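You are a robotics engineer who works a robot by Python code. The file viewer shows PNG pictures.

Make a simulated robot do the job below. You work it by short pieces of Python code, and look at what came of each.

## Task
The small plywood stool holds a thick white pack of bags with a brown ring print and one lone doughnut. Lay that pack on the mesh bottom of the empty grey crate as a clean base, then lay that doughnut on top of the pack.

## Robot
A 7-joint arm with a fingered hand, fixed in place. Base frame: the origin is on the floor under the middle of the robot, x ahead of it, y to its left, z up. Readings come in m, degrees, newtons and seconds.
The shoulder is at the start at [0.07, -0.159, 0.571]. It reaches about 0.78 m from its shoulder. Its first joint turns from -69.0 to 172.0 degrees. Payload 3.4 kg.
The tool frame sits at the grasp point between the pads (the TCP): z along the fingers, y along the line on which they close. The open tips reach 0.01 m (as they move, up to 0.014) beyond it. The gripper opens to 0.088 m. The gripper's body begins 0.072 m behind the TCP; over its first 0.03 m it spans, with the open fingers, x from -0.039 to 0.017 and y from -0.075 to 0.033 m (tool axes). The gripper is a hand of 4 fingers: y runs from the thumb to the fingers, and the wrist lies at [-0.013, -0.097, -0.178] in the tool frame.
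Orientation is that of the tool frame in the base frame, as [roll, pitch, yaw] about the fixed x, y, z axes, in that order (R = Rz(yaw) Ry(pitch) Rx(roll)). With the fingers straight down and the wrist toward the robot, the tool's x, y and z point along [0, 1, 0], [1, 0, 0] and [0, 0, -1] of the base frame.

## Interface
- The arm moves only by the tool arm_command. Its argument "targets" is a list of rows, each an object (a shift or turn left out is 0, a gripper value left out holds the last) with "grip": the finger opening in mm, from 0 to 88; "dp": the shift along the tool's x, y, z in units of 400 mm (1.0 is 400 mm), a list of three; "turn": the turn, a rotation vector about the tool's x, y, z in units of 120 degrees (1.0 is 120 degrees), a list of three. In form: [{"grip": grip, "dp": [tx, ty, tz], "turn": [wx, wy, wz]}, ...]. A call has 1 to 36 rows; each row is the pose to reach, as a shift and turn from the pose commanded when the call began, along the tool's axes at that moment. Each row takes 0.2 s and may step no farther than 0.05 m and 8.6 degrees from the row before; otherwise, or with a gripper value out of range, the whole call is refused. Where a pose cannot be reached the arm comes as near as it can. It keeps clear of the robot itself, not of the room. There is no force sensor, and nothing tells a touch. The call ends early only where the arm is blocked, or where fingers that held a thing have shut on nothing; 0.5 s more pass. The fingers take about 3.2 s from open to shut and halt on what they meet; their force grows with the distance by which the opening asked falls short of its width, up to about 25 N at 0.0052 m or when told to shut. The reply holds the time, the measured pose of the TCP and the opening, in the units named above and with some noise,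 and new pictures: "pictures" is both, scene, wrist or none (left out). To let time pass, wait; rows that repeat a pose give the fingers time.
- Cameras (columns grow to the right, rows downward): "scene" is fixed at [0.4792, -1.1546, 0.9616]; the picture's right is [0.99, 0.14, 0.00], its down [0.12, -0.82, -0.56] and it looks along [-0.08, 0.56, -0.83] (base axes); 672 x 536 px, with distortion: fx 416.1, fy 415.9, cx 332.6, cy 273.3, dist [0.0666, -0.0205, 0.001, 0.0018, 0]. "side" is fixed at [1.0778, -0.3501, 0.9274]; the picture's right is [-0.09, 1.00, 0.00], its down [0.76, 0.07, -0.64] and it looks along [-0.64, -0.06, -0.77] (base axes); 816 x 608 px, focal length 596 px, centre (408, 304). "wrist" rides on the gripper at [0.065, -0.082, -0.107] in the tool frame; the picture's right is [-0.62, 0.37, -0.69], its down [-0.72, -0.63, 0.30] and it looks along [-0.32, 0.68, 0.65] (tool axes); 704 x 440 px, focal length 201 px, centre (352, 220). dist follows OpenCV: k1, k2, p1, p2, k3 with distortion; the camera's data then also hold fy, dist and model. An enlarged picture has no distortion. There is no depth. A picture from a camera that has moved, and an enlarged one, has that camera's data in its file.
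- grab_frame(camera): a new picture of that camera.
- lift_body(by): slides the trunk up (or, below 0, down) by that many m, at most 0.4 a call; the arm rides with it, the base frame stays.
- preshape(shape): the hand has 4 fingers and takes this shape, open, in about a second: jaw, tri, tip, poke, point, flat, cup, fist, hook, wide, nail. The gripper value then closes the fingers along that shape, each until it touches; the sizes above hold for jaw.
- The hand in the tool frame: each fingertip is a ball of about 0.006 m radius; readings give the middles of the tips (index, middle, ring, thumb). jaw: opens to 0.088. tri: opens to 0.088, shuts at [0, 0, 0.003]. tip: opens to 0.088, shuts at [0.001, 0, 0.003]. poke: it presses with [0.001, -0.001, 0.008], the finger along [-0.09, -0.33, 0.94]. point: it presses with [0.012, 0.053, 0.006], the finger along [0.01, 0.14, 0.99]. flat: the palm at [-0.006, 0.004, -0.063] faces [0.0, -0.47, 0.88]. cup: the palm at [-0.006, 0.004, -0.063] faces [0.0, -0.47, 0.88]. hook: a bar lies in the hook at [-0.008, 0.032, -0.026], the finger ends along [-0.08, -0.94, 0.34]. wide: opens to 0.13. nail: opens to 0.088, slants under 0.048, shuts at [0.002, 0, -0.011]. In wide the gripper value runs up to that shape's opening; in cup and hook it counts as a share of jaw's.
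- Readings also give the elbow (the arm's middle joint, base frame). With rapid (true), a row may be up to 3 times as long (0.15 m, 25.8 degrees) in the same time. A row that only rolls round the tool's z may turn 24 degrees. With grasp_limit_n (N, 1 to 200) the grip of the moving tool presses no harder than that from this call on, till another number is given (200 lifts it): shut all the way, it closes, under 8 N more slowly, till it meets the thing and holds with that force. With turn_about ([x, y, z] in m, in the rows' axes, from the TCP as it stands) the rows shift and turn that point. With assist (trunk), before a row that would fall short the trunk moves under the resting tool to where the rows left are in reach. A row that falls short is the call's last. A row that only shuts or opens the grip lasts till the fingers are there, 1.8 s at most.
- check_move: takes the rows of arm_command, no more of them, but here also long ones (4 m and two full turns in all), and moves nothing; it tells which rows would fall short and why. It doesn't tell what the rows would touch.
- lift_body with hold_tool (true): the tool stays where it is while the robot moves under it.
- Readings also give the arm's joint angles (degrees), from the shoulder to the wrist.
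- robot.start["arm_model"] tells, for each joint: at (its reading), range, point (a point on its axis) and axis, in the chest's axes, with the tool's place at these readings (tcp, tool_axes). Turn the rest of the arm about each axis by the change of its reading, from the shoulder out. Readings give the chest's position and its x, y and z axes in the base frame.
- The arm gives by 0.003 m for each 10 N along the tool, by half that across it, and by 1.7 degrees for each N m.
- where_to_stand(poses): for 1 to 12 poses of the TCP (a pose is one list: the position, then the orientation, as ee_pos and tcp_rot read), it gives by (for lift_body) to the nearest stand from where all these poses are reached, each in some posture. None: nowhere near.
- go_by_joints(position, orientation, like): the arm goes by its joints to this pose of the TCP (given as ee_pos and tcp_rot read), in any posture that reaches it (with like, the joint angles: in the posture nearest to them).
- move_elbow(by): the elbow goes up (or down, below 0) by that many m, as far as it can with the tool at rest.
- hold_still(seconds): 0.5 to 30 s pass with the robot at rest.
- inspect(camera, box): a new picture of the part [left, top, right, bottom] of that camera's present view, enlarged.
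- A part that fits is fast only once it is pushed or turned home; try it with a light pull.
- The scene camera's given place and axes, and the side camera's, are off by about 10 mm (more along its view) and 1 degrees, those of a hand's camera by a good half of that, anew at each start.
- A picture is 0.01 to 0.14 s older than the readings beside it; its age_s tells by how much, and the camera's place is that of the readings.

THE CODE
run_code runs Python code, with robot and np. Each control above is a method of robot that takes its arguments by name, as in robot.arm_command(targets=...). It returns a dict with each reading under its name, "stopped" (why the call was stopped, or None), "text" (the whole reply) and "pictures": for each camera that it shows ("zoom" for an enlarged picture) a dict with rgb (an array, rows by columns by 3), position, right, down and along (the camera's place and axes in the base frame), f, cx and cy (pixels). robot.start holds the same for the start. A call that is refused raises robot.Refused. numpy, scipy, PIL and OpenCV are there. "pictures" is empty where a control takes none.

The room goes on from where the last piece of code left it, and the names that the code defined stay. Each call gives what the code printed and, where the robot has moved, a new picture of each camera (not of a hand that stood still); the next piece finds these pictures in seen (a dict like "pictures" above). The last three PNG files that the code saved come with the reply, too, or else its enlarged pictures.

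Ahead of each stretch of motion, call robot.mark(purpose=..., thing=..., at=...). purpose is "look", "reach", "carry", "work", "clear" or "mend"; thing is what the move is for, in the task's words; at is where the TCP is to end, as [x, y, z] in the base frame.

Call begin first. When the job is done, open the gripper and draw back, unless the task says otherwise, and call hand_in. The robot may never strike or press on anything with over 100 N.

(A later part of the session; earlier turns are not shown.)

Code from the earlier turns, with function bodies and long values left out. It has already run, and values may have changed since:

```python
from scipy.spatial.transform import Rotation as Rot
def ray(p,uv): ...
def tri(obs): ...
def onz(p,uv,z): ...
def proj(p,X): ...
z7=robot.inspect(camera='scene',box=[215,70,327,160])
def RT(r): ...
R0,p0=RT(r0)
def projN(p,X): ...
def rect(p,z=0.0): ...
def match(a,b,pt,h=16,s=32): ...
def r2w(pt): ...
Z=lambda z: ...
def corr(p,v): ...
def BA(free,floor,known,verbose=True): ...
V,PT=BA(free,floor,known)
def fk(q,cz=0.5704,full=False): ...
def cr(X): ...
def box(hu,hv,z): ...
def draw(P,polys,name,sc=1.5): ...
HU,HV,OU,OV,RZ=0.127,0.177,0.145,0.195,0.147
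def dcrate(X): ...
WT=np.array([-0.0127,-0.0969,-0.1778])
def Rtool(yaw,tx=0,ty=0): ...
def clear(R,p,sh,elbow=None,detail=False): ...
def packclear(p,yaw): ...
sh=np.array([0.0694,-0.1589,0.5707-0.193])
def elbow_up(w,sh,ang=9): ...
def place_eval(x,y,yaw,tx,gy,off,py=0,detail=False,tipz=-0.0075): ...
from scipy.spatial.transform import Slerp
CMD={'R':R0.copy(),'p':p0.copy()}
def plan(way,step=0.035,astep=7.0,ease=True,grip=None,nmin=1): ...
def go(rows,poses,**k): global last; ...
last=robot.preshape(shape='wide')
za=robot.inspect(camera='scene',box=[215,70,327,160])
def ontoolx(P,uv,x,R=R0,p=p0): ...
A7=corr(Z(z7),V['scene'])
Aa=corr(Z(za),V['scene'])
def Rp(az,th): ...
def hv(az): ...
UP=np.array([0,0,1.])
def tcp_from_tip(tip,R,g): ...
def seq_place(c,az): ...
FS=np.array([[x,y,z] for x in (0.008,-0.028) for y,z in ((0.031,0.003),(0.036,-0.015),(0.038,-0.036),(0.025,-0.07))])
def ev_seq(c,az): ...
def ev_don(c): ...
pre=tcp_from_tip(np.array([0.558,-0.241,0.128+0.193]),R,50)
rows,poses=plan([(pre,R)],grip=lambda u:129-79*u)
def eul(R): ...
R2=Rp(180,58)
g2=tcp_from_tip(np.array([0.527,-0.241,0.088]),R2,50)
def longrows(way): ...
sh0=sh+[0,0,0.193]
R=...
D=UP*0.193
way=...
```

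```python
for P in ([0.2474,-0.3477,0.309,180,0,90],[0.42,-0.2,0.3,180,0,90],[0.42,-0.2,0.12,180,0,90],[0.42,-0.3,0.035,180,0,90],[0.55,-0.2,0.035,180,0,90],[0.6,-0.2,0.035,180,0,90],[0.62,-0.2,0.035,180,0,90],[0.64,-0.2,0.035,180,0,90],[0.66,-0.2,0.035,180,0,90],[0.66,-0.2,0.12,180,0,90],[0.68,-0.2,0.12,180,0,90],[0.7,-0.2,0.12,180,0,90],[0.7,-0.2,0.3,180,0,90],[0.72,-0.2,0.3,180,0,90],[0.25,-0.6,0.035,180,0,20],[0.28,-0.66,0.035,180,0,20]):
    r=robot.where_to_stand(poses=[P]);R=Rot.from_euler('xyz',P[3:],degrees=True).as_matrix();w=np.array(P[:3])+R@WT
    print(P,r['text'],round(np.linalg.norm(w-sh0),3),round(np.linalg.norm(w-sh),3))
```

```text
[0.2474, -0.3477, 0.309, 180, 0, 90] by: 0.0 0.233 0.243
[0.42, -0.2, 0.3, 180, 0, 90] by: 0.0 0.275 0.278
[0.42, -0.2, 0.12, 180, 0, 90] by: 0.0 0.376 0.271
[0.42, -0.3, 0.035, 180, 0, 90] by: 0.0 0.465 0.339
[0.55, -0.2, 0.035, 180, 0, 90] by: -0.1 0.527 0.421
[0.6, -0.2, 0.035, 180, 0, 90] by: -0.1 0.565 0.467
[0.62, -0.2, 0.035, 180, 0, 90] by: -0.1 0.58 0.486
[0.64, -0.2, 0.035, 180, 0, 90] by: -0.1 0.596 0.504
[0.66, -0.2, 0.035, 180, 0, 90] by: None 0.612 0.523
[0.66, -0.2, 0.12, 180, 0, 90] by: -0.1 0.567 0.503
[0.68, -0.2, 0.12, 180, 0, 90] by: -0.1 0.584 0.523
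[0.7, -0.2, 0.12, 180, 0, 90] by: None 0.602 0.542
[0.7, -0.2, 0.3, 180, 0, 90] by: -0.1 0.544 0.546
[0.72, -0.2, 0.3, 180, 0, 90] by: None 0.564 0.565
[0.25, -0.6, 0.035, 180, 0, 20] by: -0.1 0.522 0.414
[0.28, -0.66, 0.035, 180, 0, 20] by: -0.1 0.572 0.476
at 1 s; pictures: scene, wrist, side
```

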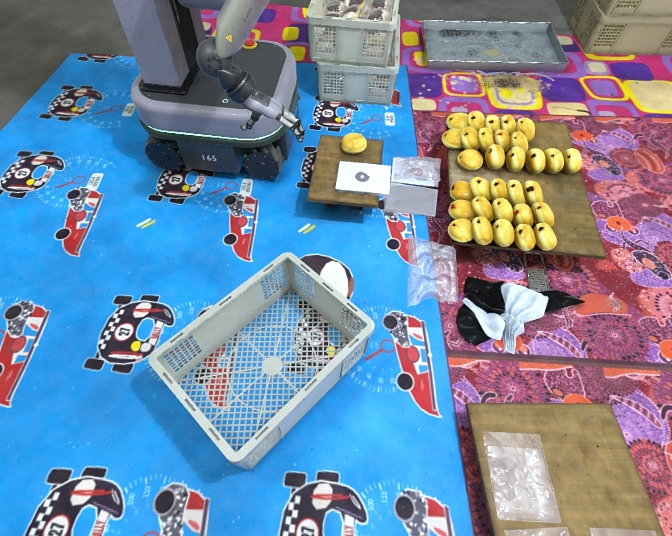

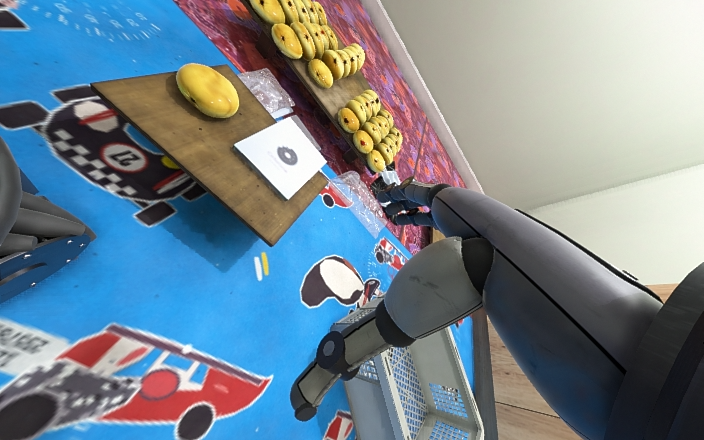

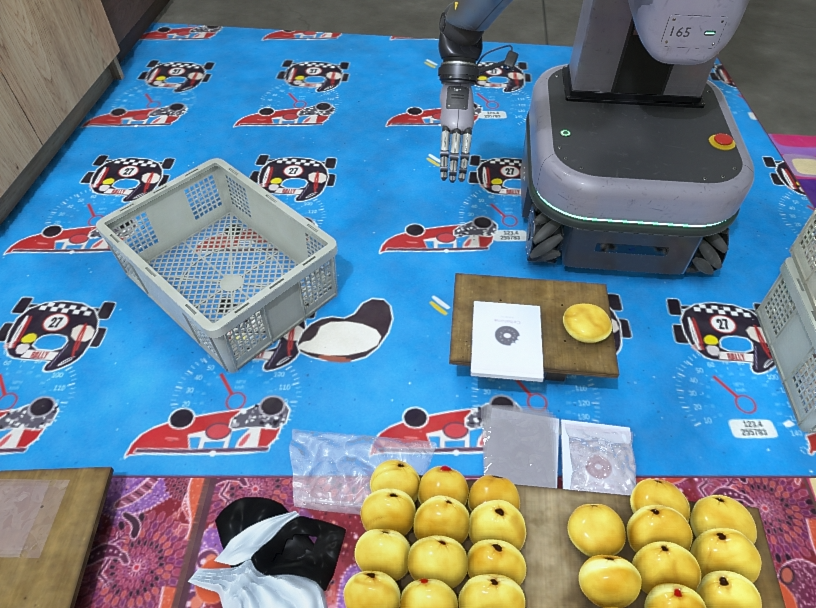

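```python
R=Rp(180,40);pre=tcp_from_tip(np.array([0.559,-0.241,0.135+0.193]),R,50)
rows,poses=plan([(pre,R)],grip=lambda u:129-79*u,nmin=13)
robot.mark(purpose='reach',thing='thick white pack of bags',at=[0.513,-0.241,0.116])
go(rows,poses)
if last['stopped'] is None:
    dn=last['trunk travel left (down, up)'][0];cz=last['chest position'][2]
    if last['ee_pos'][2]+dn>0.145:
        last=robot.lift_body(by=dn);print(last['text'])
        CMD['p']=CMD['p']+UP*(last['chest position'][2]-cz);print(CMD['p'])
```

```text
clock: 4.8
ee_pos: [0.5396, -0.2397, 0.3526]
tcp_rot: [-139.9, 0.1, 89.9]
grip_width: 0.0494
shape: wide
fingertips: [[0.0052, 0.0308, 0.0029], [-0.0088, 0.0312, 0.0029], [-0.0223, 0.0314, -0.0002], [-0.0002, -0.031, 0.0029]]
joint angles: [111.5, -11.6, -42.3, 62.8, -133.8, 68.6, 148.1]
elbow: [0.3362, -0.1215, 0.6509]
joints allow a turn about the tool's z of: [20.0, -50.0]
trunk travel left (down, up): [-0.193, 0.647]
chest position: [0.0, -0.0006, 0.57]
chest axes: [[1.0, 0.0, -0.001], [0.0, 1.0, 0.0009], [0.001, -0.0009, 1.0]]
clock: 7.5
ee_pos: [0.5387, -0.2399, 0.1601]
tcp_rot: [-140.1, 0.2, 89.9]
grip_width: 0.0495
shape: wide
fingertips: [[0.0052, 0.0308, 0.0029], [-0.0088, 0.0312, 0.0029], [-0.0223, 0.0314, -0.0002], [-0.0002, -0.031, 0.0029]]
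joint angles: [111.7, -11.4, -41.8, 62.8, -134.3, 68.4, 148.3]
elbow: [0.3348, -0.1217, 0.4617]
trunk travel left (down, up): [0.0, 0.84]
chest position: [0.0, -0.0002, 0.3784]
chest axes: [[1.0, 0.0, -0.001], [0.0, 1.0, 0.0009], [0.001, -0.0009, 1.0]]
[ 0.5372 -0.241   0.1586]
at 8 s; pictures: scene, wrist, side
```

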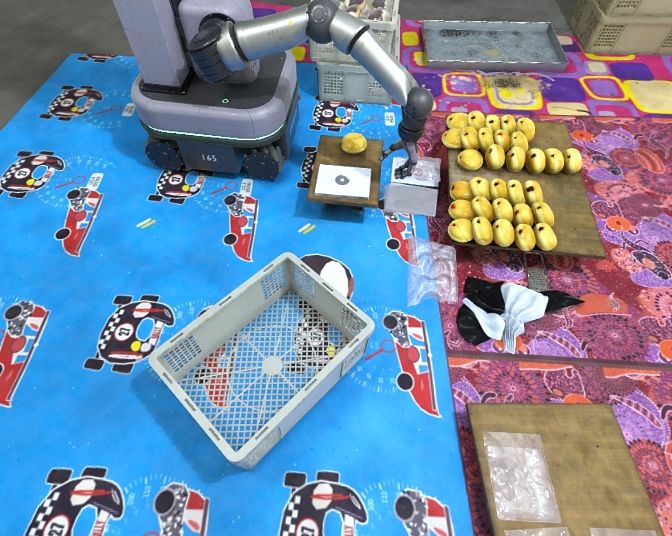

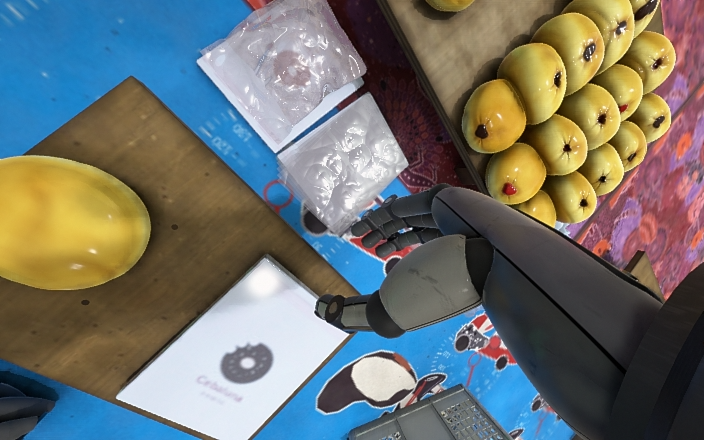

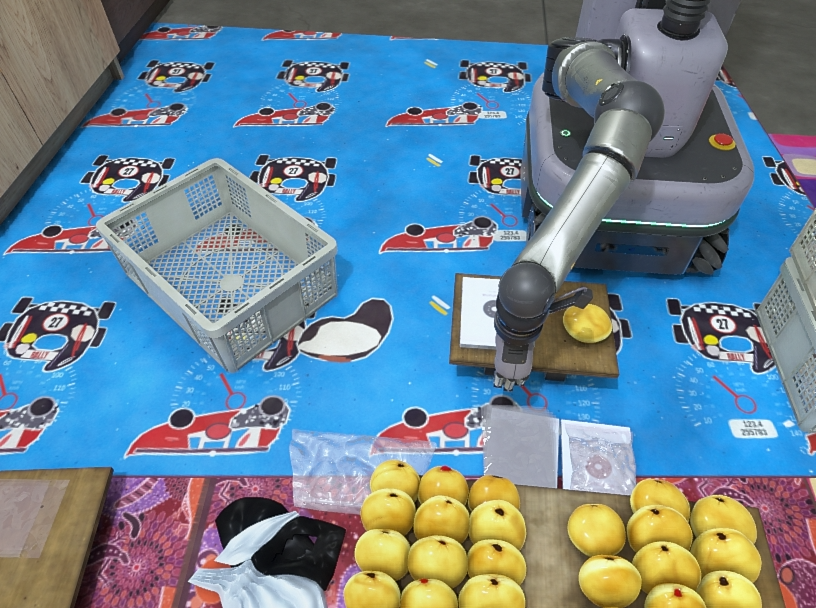

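```python
y1=robot.inspect(camera='side',box=[430,255,640,410])
y2=robot.inspect(camera='scene',box=[295,115,435,225])
y3=robot.inspect(camera='wrist',box=[80,230,416,440])
```

```text
at 8 s; pictures: 063_zoom.png, 064_zoom.png, 065_zoom.png
```

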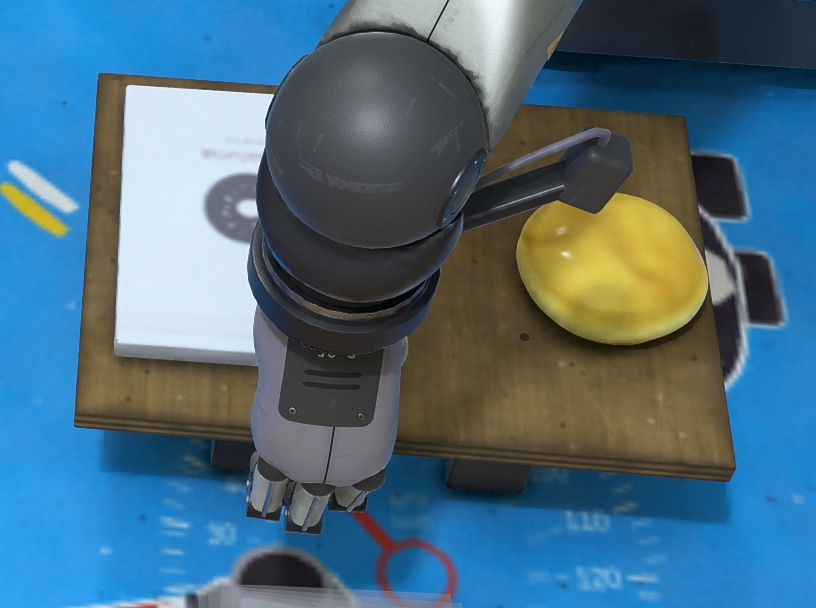

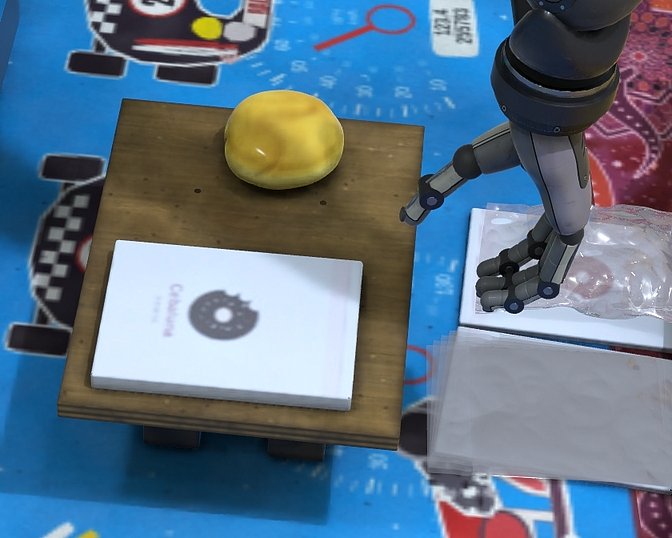

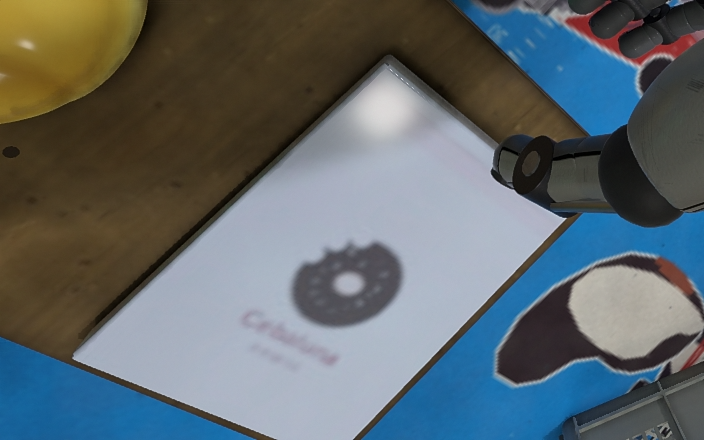

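```python
def CZ(z,c): return corr(Z(z),V[c])
a,b,c=CZ(y1,'side'),CZ(y2,'scene'),CZ(y3,'wrist')
print('A',tri([(a,(126,85)),(b,(91,376))]))
print('B',tri([(b,(116,240)),(c,(73,358))]))
print('C',tri([(b,(363,261)),(c,(387,56))]))
print('D',tri([(a,(115,343)),(b,(351,399)),(c,(566,219))]))
w=corr(seen['wrist'],V['wrist'])
print('s3',tri([(a,(735,468)),(b,(424,126)),(w,(131,75))]))
print('n3',tri([(a,(524,337)),(b,(323,203)),(w,(176,227))]))
print('n2',tri([(b,(198,191)),(c,(11,152))]))
for uv in ((450,0),(590,134),(580,216),(360,438),(0,338),(235,440)): print(onz(c,uv,0.1))
y4=robot.inspect(camera='scene',box=[350,80,470,200])
y5=robot.inspect(camera='side',box=[500,130,760,300])
y6=robot.inspect(camera='scene',box=[200,20,400,220])
```

```text
A (array([ 0.3361, -0.325 ,  0.1121]), [0.0004, 0.0004])
B (array([ 0.3341, -0.2092,  0.1125]), [0.0001, 0.0001])
C (array([ 0.4864, -0.2044,  0.1108]), [0.0008, 0.0008])
D (array([ 0.4864, -0.3224,  0.1128]), [0.0009, 0.0011, 0.0019])
s3 (array([ 0.5162, -0.0578,  0.1008]), [0.0007, 0.0008, 0.0014])
n3 (array([ 0.4568, -0.1428,  0.1005]), [0.0005, 0.0001, 0.0006])
n2 (array([ 0.3767, -0.143 ,  0.1008]), [0.0005, 0.0005])
[ 0.5191 -0.2068  0.1   ]
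[ 0.5201 -0.307   0.1   ]
[ 0.4858 -0.3393  0.1   ]
[ 0.3359 -0.3386  0.1   ]
[ 0.3155 -0.1877  0.1   ]
[ 0.3128 -0.2895  0.1   ]
at 8 s; pictures: 066_zoom.png, 067_zoom.png, 068_zoom.png
```

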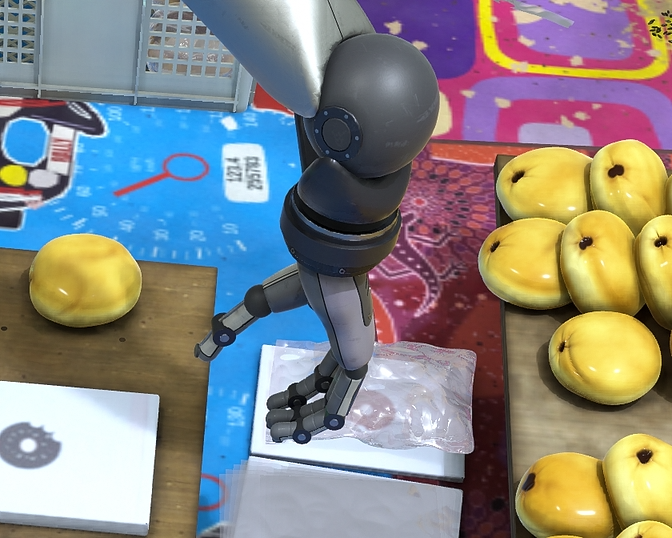

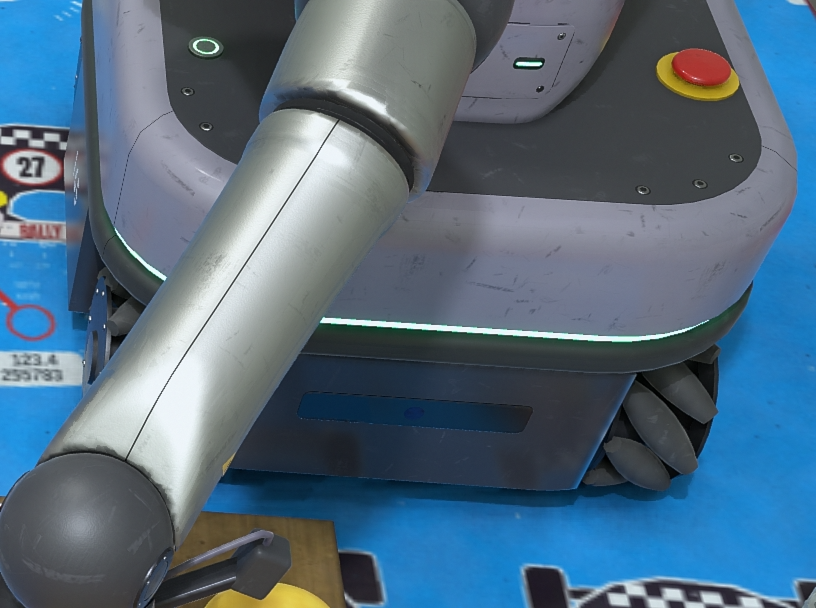

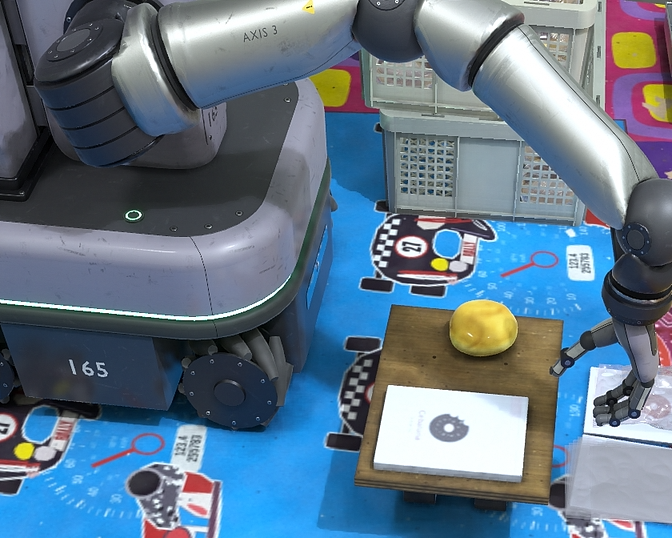

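```python
R1,p1=RT(last)
b=CZ(y2,'scene')
print([proj(b,p1+R1@t) for t in last['fingertips']])
for n,uv,x in (('ringDIP',(514,306),-0.031),('ringPIP',(550,291),-0.033),('ringMCP',(569,229),-0.027),('thIP',(432,200),-0.008),('thMCP',(468,162),-0.001)):
    print(n,ontoolx(b,uv,x,R1,p1))
T50=np.array(last['fingertips'])
pc=np.array([0.4106,-0.2653,0.106]);pd=hv(1.0)
Rpush=Rtool(148,2,6)
print((T50-T50[2])@Rpush.T)
ring0=pc-pd*(0.0755+0.016);ring0[2]=0.1098
ring1=pc+pd*(0.064-0.0755-0.0068);ring1[2]=0.1098
tp=lambda ring,R:ring-R@T50[2]
Rm=Slerp([0,1],Rot.from_matrix([CMD['R'],Rpush]))
way=[(tp(np.array([0.44,-0.265,0.155]),Rm(0.55).as_matrix()),Rm(0.55).as_matrix()),(tp(ring0+[0.006,0,0.032],Rpush),Rpush),(tp(ring0,Rpush),Rpush)]
rows,poses=plan(way)
for p,R in poses: print(p,(p+T50@R.T)[:,2].min().round(4),(p+R@T50[2]),round(np.linalg.norm(p+R@WT-sh),3))
print(robot.check_move(targets=rows+longrows([(tp(ring1,Rpush),Rpush),(tp(ring1+[-.005,0,.04],Rpush),Rpush),(CMD['p']+[0,-0.02,0],CMD['R']),(g2+[0,-0.02,0],R2)]))['text'])
```

```text
[array([490.0604, 273.8824]), array([489.536 , 290.6148]), array([492.8366, 304.0544]), array([416.8755, 218.9065])]
ringDIP [-0.031   0.0349 -0.0136]
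ringPIP [-0.033   0.0386 -0.0372]
ringMCP [-0.027   0.0155 -0.0702]
thIP [-0.008  -0.0395 -0.0174]
thMCP [-0.001  -0.0412 -0.0456]
[[-0.0238  0.0141 -0.0002]
 [-0.0118  0.007  -0.0017]
 [ 0.      0.      0.    ]
 [-0.0519 -0.0412  0.0014]]
[ 0.5292 -0.2423  0.1603] 0.1384 [ 0.5545 -0.2635  0.1405] 0.506
[ 0.5132 -0.2449  0.1632] 0.1419 [ 0.5404 -0.2639  0.1437] 0.486
[ 0.489  -0.2489  0.166 ] 0.1459 [ 0.5189 -0.2643  0.1474] 0.455
[ 0.4645 -0.2529  0.1676] 0.149 [ 0.4967 -0.2646  0.1502] 0.427
[ 0.4398 -0.2569  0.1684] 0.1513 [ 0.4739 -0.2648  0.1523] 0.399
[ 0.4148 -0.261   0.1685] 0.1533 [ 0.4504 -0.2649  0.1542] 0.375
[ 0.3901 -0.2652  0.1682] 0.1549 [ 0.4266 -0.2651  0.1558] 0.352
[ 0.3665 -0.2694  0.1666] 0.1553 [ 0.4034 -0.2654  0.1563] 0.335
[ 0.3429 -0.2737  0.1636] 0.1545 [ 0.3797 -0.2657  0.1557] 0.32
[ 0.3183 -0.278   0.1586] 0.1517 [ 0.3546 -0.2663  0.1531] 0.309
[ 0.2904 -0.2817  0.1458] 0.1409 [ 0.3258 -0.2669  0.1426] 0.299
[ 0.2848 -0.2817  0.1243] 0.1194 [ 0.3202 -0.2669  0.121 ] 0.3
[ 0.2837 -0.2817  0.113 ] 0.1081 [ 0.3191 -0.2669  0.1098] 0.302
every row is in reach
fingertips at the last pose, as now bent (base frame): [[0.529, -0.256, 0.089], [0.529, -0.27, 0.089], [0.531, -0.284, 0.09], [0.496, -0.26, 0.141]]
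at 8 s; pictures: scene, wrist, side
```

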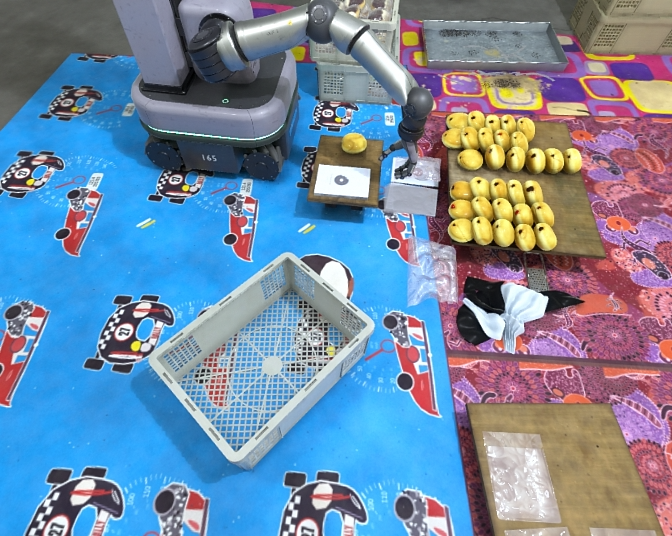

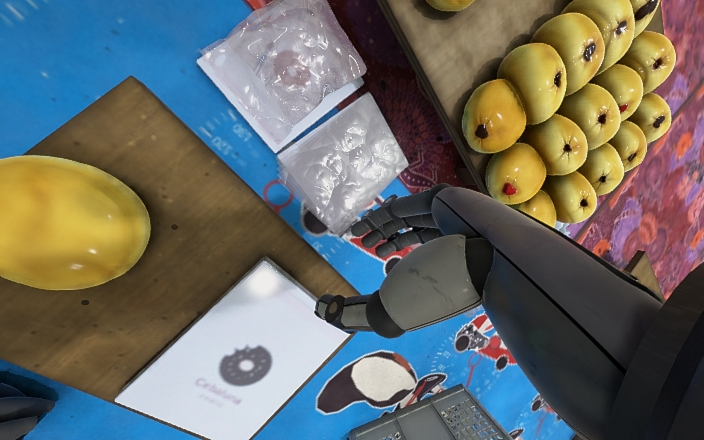

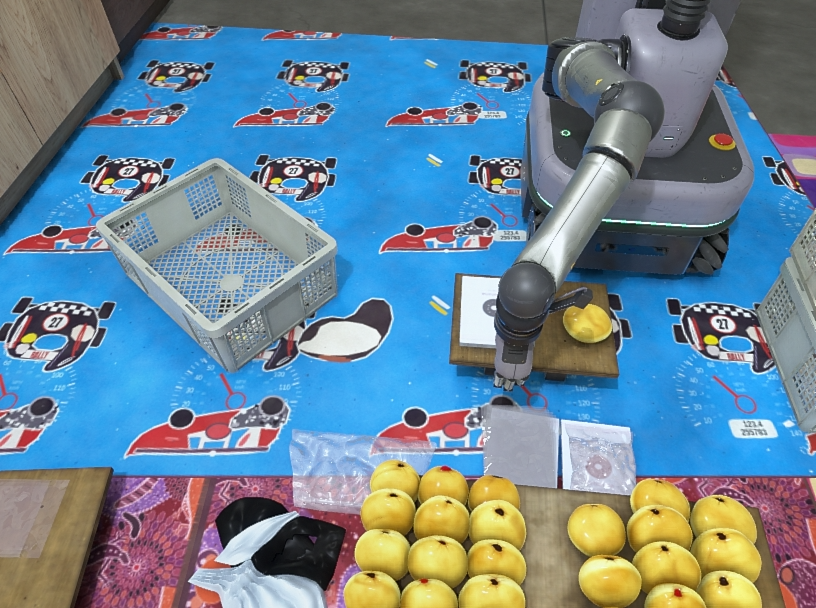

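```python
w=corr(seen['wrist'],V['wrist']);print(onz(w,(265,257),0.111),onz(w,(115,401),0.1125))
robot.mark(purpose='reach',thing='thick white pack of bags',at=[float(x) for x in poses[-1][0]])
go(rows,poses)
R1,p1=RT(last);print(CMD['p'],p1+np.array(last['fingertips'])@R1.T)
y1=robot.inspect(camera='side',box=[420,220,630,375])
y2=robot.inspect(camera='scene',box=[270,115,410,225])
y3=robot.inspect(camera='wrist',box=[200,100,500,360])
```

```text
[ 0.4873 -0.2048  0.111 ] [ 0.3339 -0.2093  0.1125]
clock: 11.6
ee_pos: [0.2854, -0.2821, 0.1145]
tcp_rot: [-177.8, -6.1, 147.9]
grip_width: 0.0498
shape: wide
fingertips: [[0.0052, 0.0308, 0.0029], [-0.0088, 0.0312, 0.0029], [-0.0231, 0.0318, 0.0004], [-0.0002, -0.031, 0.0029]]
joint angles: [150.8, 28.5, -40.4, 128.2, -127.5, 41.3, 27.1]
elbow: [0.2067, -0.3069, 0.5736]
joints allow a turn about the tool's z of: [30.0, -140.0]
trunk travel left (down, up): [0.0, 0.84]
chest position: [-0.0004, -0.0005, 0.378]
chest axes: [[1.0, 0.0, -0.0001], [0.0, 1.0, 0.0015], [0.0001, -0.0015, 1.0]]
[ 0.2837 -0.2817  0.113 ] [[ 0.2969 -0.2531  0.111 ]
 [ 0.309  -0.2602  0.1095]
 [ 0.3216 -0.2673  0.1104]
 [ 0.2689 -0.3084  0.1128]]
at 12 s; pictures: scene, wrist, side, 072_zoom.png, 073_zoom.png, 074_zoom.png
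```

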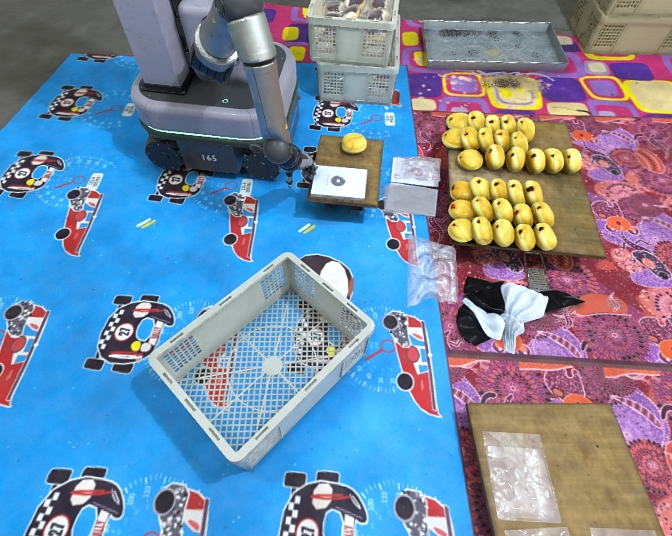

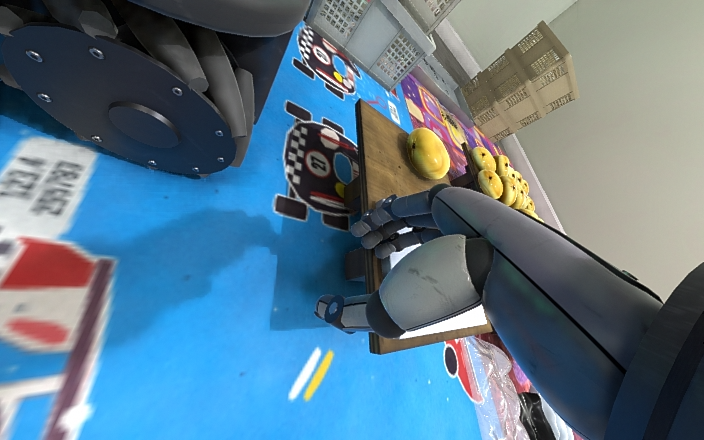

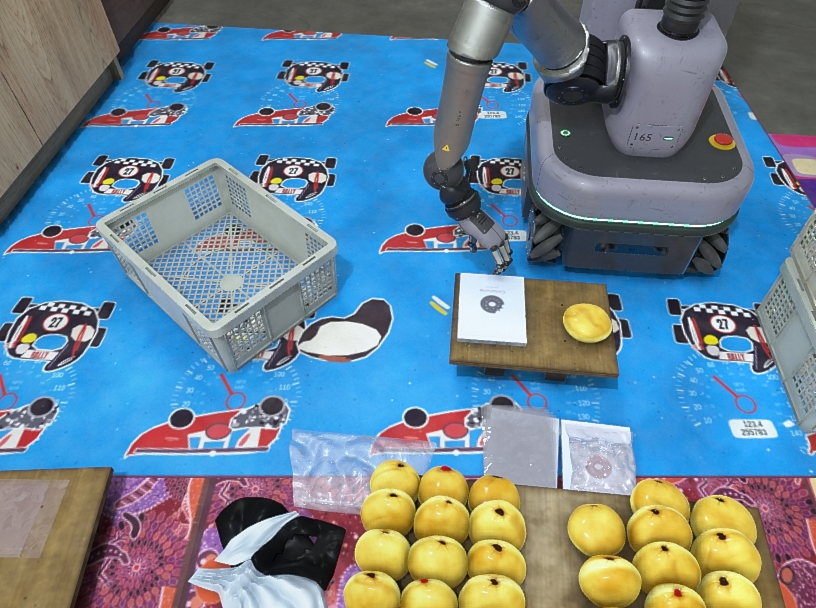

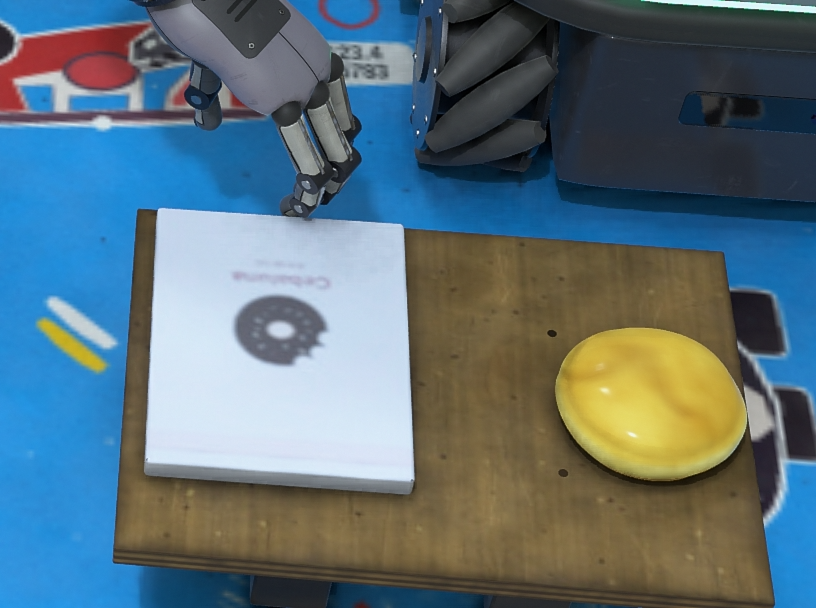

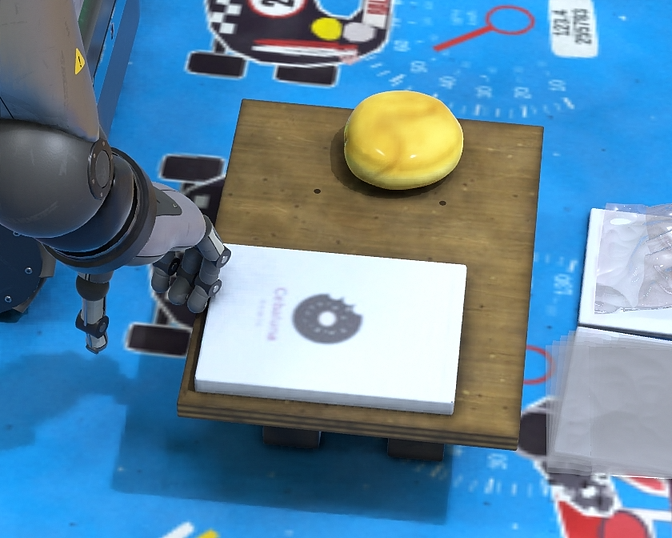

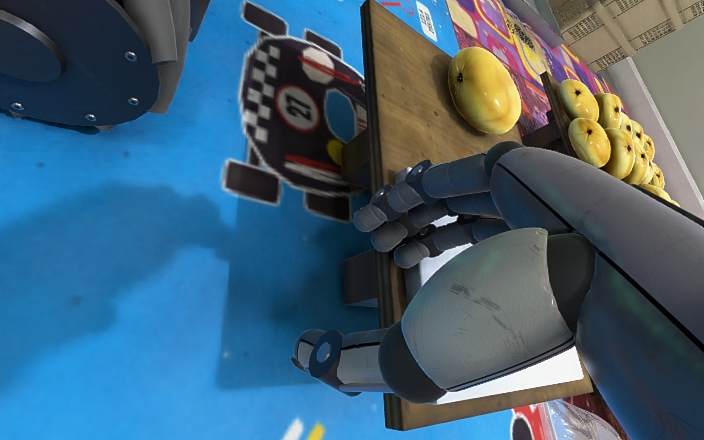

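```python
print(fk(last['joint angles'],last['chest position'][2])[1])
CMD['p']=CMD['p']+[0.0015,0.0003,0.0014]
tgt=CMD['p']+pd*0.0695+[0,-0.001,-0.0008]
rows,poses=plan([(CMD['p']+pd*0.006+[0,-0.001,-0.0008],Rpush),(tgt,Rpush)],step=0.012)
robot.mark(purpose='work',thing='thick white pack of bags',at=[float(x) for x in tgt])
go(rows,poses)
R1,p1=RT(last);print(CMD['p'],p1+np.array(last['fingertips'])@R1.T)
y1=robot.inspect(camera='side',box=[430,255,640,410])
y2=robot.inspect(camera='scene',box=[295,115,435,225])
```

```text
[ 0.2841 -0.2813  0.1152]
clock: 13.7
ee_pos: [0.3541, -0.2813, 0.1122]
tcp_rot: [-178.1, -6.0, 147.9]
grip_width: 0.05
shape: wide
fingertips: [[0.0052, 0.0308, 0.0029], [-0.0088, 0.0312, 0.0029], [-0.0227, 0.0312, -0.0008], [-0.0003, -0.0313, 0.0026]]
joint angles: [142.9, 26.0, -30.5, 116.4, -126.4, 44.4, 37.2]
elbow: [0.2353, -0.2985, 0.5561]
joints allow a turn about the tool's z of: [30.0, -150.0]
trunk travel left (down, up): [0.0, 0.84]
chest position: [-0.0003, -0.0004, 0.3779]
chest axes: [[1.0, 0.0, -0.0004], [0.0, 1.0, 0.0014], [0.0004, -0.0014, 1.0]]
[ 0.3547 -0.2812  0.1136] [[ 0.3657 -0.2523  0.1088]
 [ 0.3777 -0.2594  0.1074]
 [ 0.3898 -0.2668  0.1096]
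 [ 0.3375 -0.3079  0.1106]]
at 14 s; pictures: scene, wrist, side, 077_zoom.png, 078_zoom.png
```

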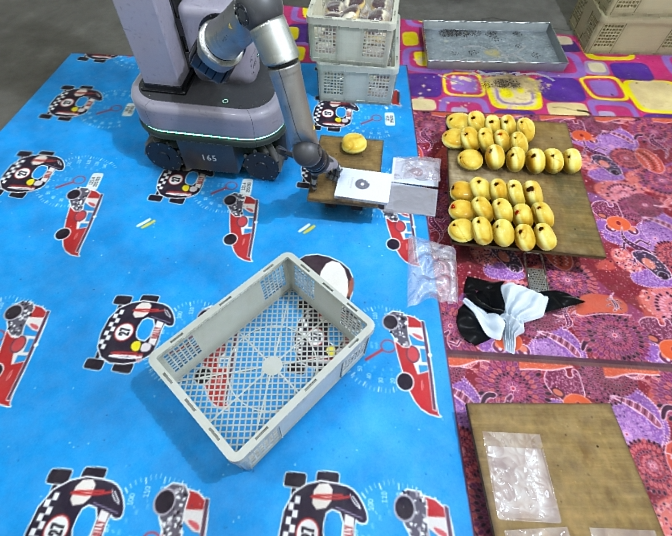

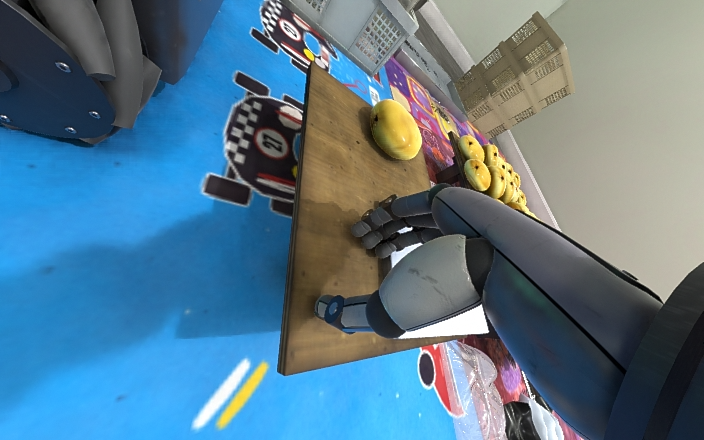

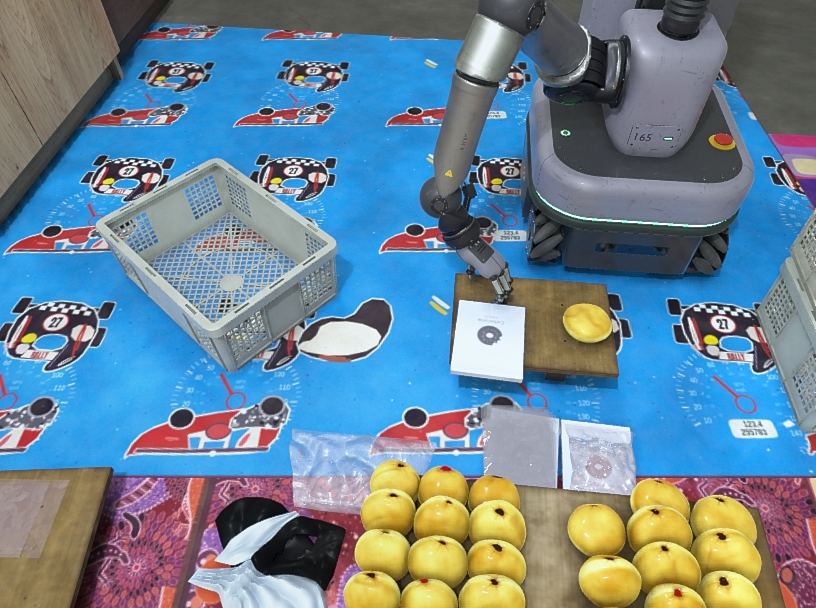

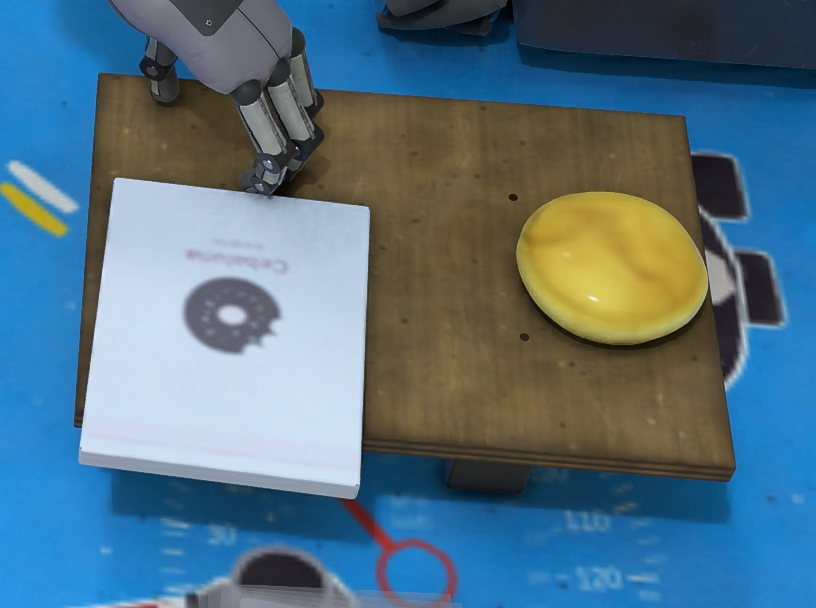

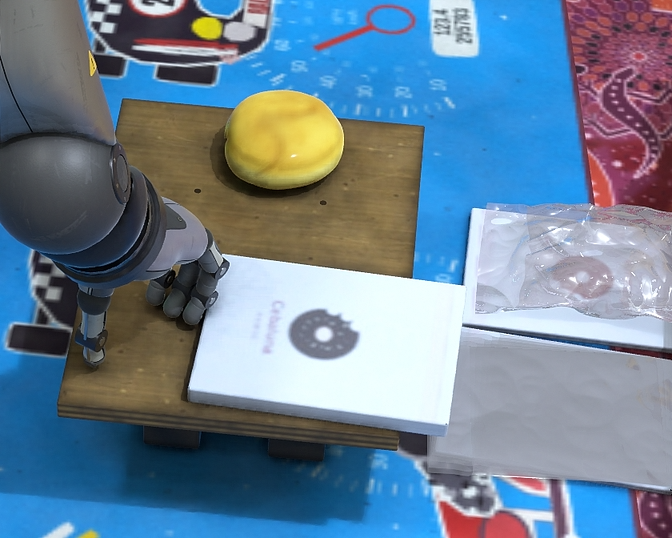

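```python
a,b=CZ(y1,'side'),CZ(y2,'scene')
A_=tri([(a,(114,178)),(b,(188,390))])[0];C_=tri([(a,(359,486)),(b,(464,286))])[0];D_=tri([(a,(80,450)),(b,(447,424))])[0];B_=onz(a,(370,208),0.112)
print(A_,B_,C_,D_)
near=(A_+B_)/2;far=(C_+D_)/2;pc=(near+far)/2
AZ=np.degrees(np.arctan2(*(near-far)[1::-1]))%360;print(near,far,AZ)
h=hv(AZ);lat=Rp(AZ,40)[:,0]
def tipat(x,z):
    t=far+h*((x-far[0])/h[0])+lat*0.002;t[2]=z;return t
Ra=Rp(AZ,42);Rm=Slerp([0,1],Rot.from_matrix([CMD['R'],Ra]))
f=lambda x,z,R:(tcp_from_tip(tipat(x,z),R,50),R)
way=[(CMD['p']+[-0.002,0,0.02],Rm(0.02).as_matrix()),f(0.45,0.148,Rm(0.5).as_matrix()),f(0.556,0.131,Ra),f(0.563,0.108,Rp(AZ,46)),f(0.556,0.087,Rp(AZ,50)),f(0.534,0.086,Rp(AZ,56))]
rows,poses=plan(way,step=0.018)
for p,R in poses: print(p,(p+R@T50[1]),(p+R@T50[3]),round(np.linalg.norm(p+R@WT-sh),3))
print(robot.check_move(targets=rows)['text'])
```

```text
[ 0.3933 -0.3275  0.1113] [ 0.3991 -0.2109  0.112 ] [ 0.5481 -0.2178  0.1112] [ 0.5436 -0.3339  0.1122]
[ 0.3962 -0.2692  0.1117] [ 0.5459 -0.2758  0.1117] 177.4586262466735
[ 0.3536 -0.2812  0.1194] [ 0.3772 -0.2594  0.1145] [ 0.337  -0.3075  0.1176] 0.349
[ 0.3527 -0.2812  0.1311] [ 0.3766 -0.2597  0.1259] [ 0.3358 -0.3073  0.1296] 0.345
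[ 0.361  -0.2817  0.1453] [ 0.3862 -0.2623  0.1381] [ 0.3421 -0.3064  0.1455] 0.345
[ 0.3755 -0.2824  0.1526] [ 0.4019 -0.2659  0.1432] [ 0.3544 -0.3051  0.155 ] 0.353
[ 0.3912 -0.2831  0.1576] [ 0.4184 -0.2696  0.146 ] [ 0.3682 -0.3036  0.1622] 0.365
[ 0.4076 -0.2837  0.161 ] [ 0.4352 -0.2733  0.1473] [ 0.3831 -0.3016  0.1678] 0.379
[ 0.4247 -0.284   0.1626] [ 0.4523 -0.2769  0.1469] [ 0.3991 -0.2992  0.1716] 0.396
[ 0.4424 -0.2834  0.1625] [ 0.4696 -0.2795  0.1451] [ 0.416  -0.2957  0.1734] 0.414
[ 0.46   -0.2818  0.1621] [ 0.4867 -0.2812  0.1434] [ 0.4331 -0.2913  0.1746] 0.432
[ 0.4775 -0.2798  0.1613] [ 0.5034 -0.2822  0.1417] [ 0.4504 -0.2864  0.1752] 0.451
[ 0.495  -0.2776  0.1602] [ 0.5197 -0.2828  0.1396] [ 0.4681 -0.2814  0.1753] 0.471
[ 0.5124 -0.2754  0.1584] [ 0.5357 -0.283   0.137 ] [ 0.486  -0.2766  0.1748] 0.493
[ 0.5298 -0.2736  0.1555] [ 0.5513 -0.2831  0.133 ] [ 0.5043 -0.2729  0.1734] 0.519
[ 0.5414 -0.2736  0.1439] [ 0.5613 -0.2833  0.1201] [ 0.5172 -0.2727  0.1634] 0.543
[ 0.5433 -0.2737  0.1266] [ 0.5621 -0.2834  0.1018] [ 0.52   -0.2729  0.1472] 0.556
[ 0.5368 -0.2734  0.1127] [ 0.5539 -0.283   0.0867] [ 0.515  -0.2727  0.1349] 0.564
[ 0.5251 -0.2729  0.113 ] [ 0.5405 -0.2824  0.0859] [ 0.5047 -0.2722  0.1365] 0.565
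[ 0.5193 -0.2727  0.1134] [ 0.5339 -0.2821  0.0859] [ 0.4995 -0.272   0.1375] 0.564
every row is in reach
fingertips at the last pose, as now bent (base frame): [[0.535, -0.268, 0.085], [0.534, -0.282, 0.085], [0.536, -0.296, 0.087], [0.499, -0.271, 0.138]]
at 14 s; pictures: scene, wrist, side
```

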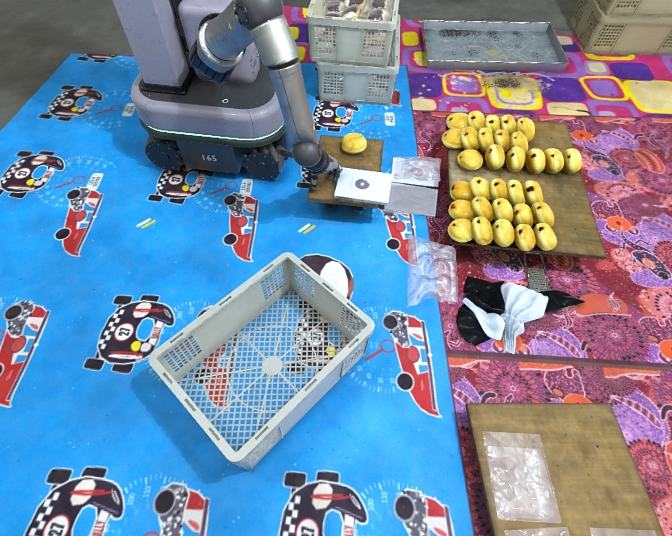

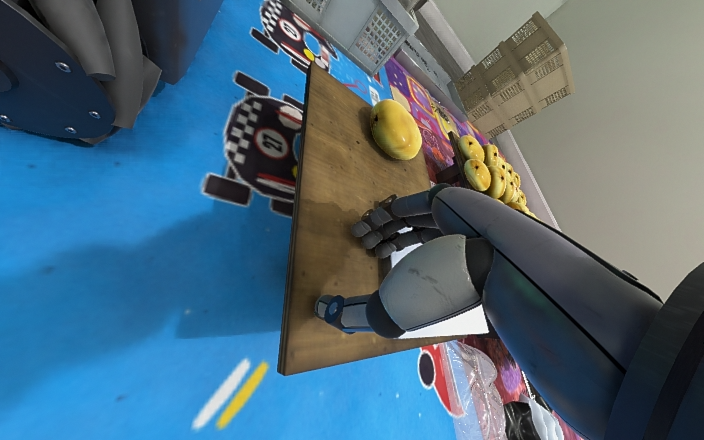

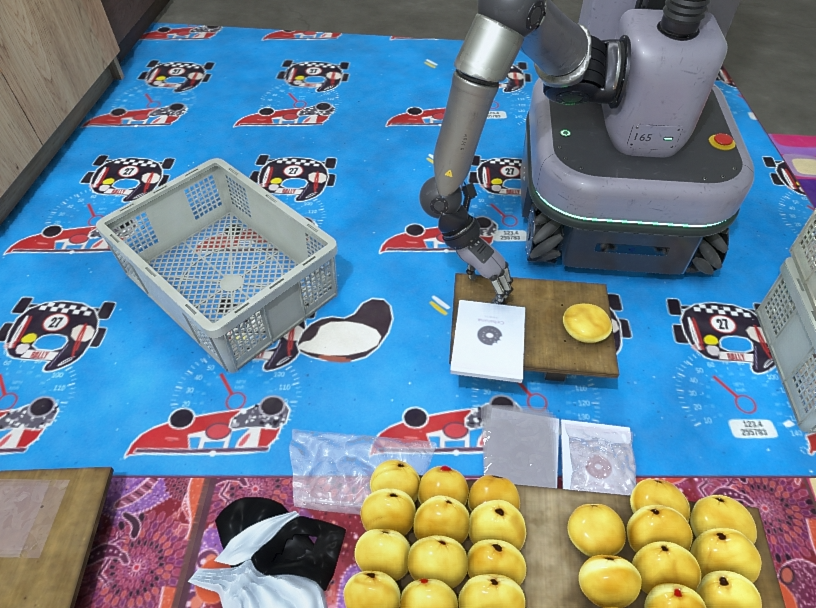

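```python
way=[(CMD['p']+[-0.002,0,0.02],Rm(0.02).as_matrix()),f(0.45,0.146,Rm(0.5).as_matrix()),f(0.556,0.131,Ra),f(0.564,0.107,Rp(AZ,45)),f(0.556,0.085,Rp(AZ,49)),f(0.532,0.0835,Rp(AZ,56))]
rows,poses=plan(way,step=0.018)
robot.mark(purpose='reach',thing='thick white pack of bags',at=[float(x) for x in poses[-1][0]])
go(rows,poses)
R1,p1=RT(last);print(CMD['p'],p1+np.array(last['fingertips'])@R1.T)
y1=robot.inspect(camera='side',box=[420,290,580,410])
y2=robot.inspect(camera='scene',box=[322,145,434,235])
y3=robot.inspect(camera='wrist',box=[230,160,470,360])
```

```text
clock: 17.8
ee_pos: [0.5185, -0.2726, 0.1093]
tcp_rot: [-124.2, 0.2, 87.4]
grip_width: 0.05
shape: wide
fingertips: [[0.0052, 0.0308, 0.0029], [-0.0088, 0.0312, 0.0029], [-0.023, 0.0311, 0.0013], [-0.0003, -0.0313, 0.0026]]
joint angles: [92.8, -0.4, -49.5, 35.6, -134.3, 87.4, 156.5]
elbow: [0.3499, -0.1775, 0.3725]
joints allow a turn about the tool's z of: [20.0, -20.0]
trunk travel left (down, up): [0.0, 0.84]
chest position: [0.0001, -0.0001, 0.3774]
chest axes: [[1.0, 0.0, -0.0011], [0.0, 1.0, 0.0011], [0.0011, -0.0011, 1.0]]
[ 0.5173 -0.2726  0.1109] [[ 0.5336 -0.2682  0.0822]
 [ 0.5332 -0.2822  0.0819]
 [ 0.5338 -0.2964  0.0829]
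 [ 0.4988 -0.2719  0.1337]]
at 18 s; pictures: scene, wrist, side, 083_zoom.png, 084_zoom.png, 085_zoom.png
```

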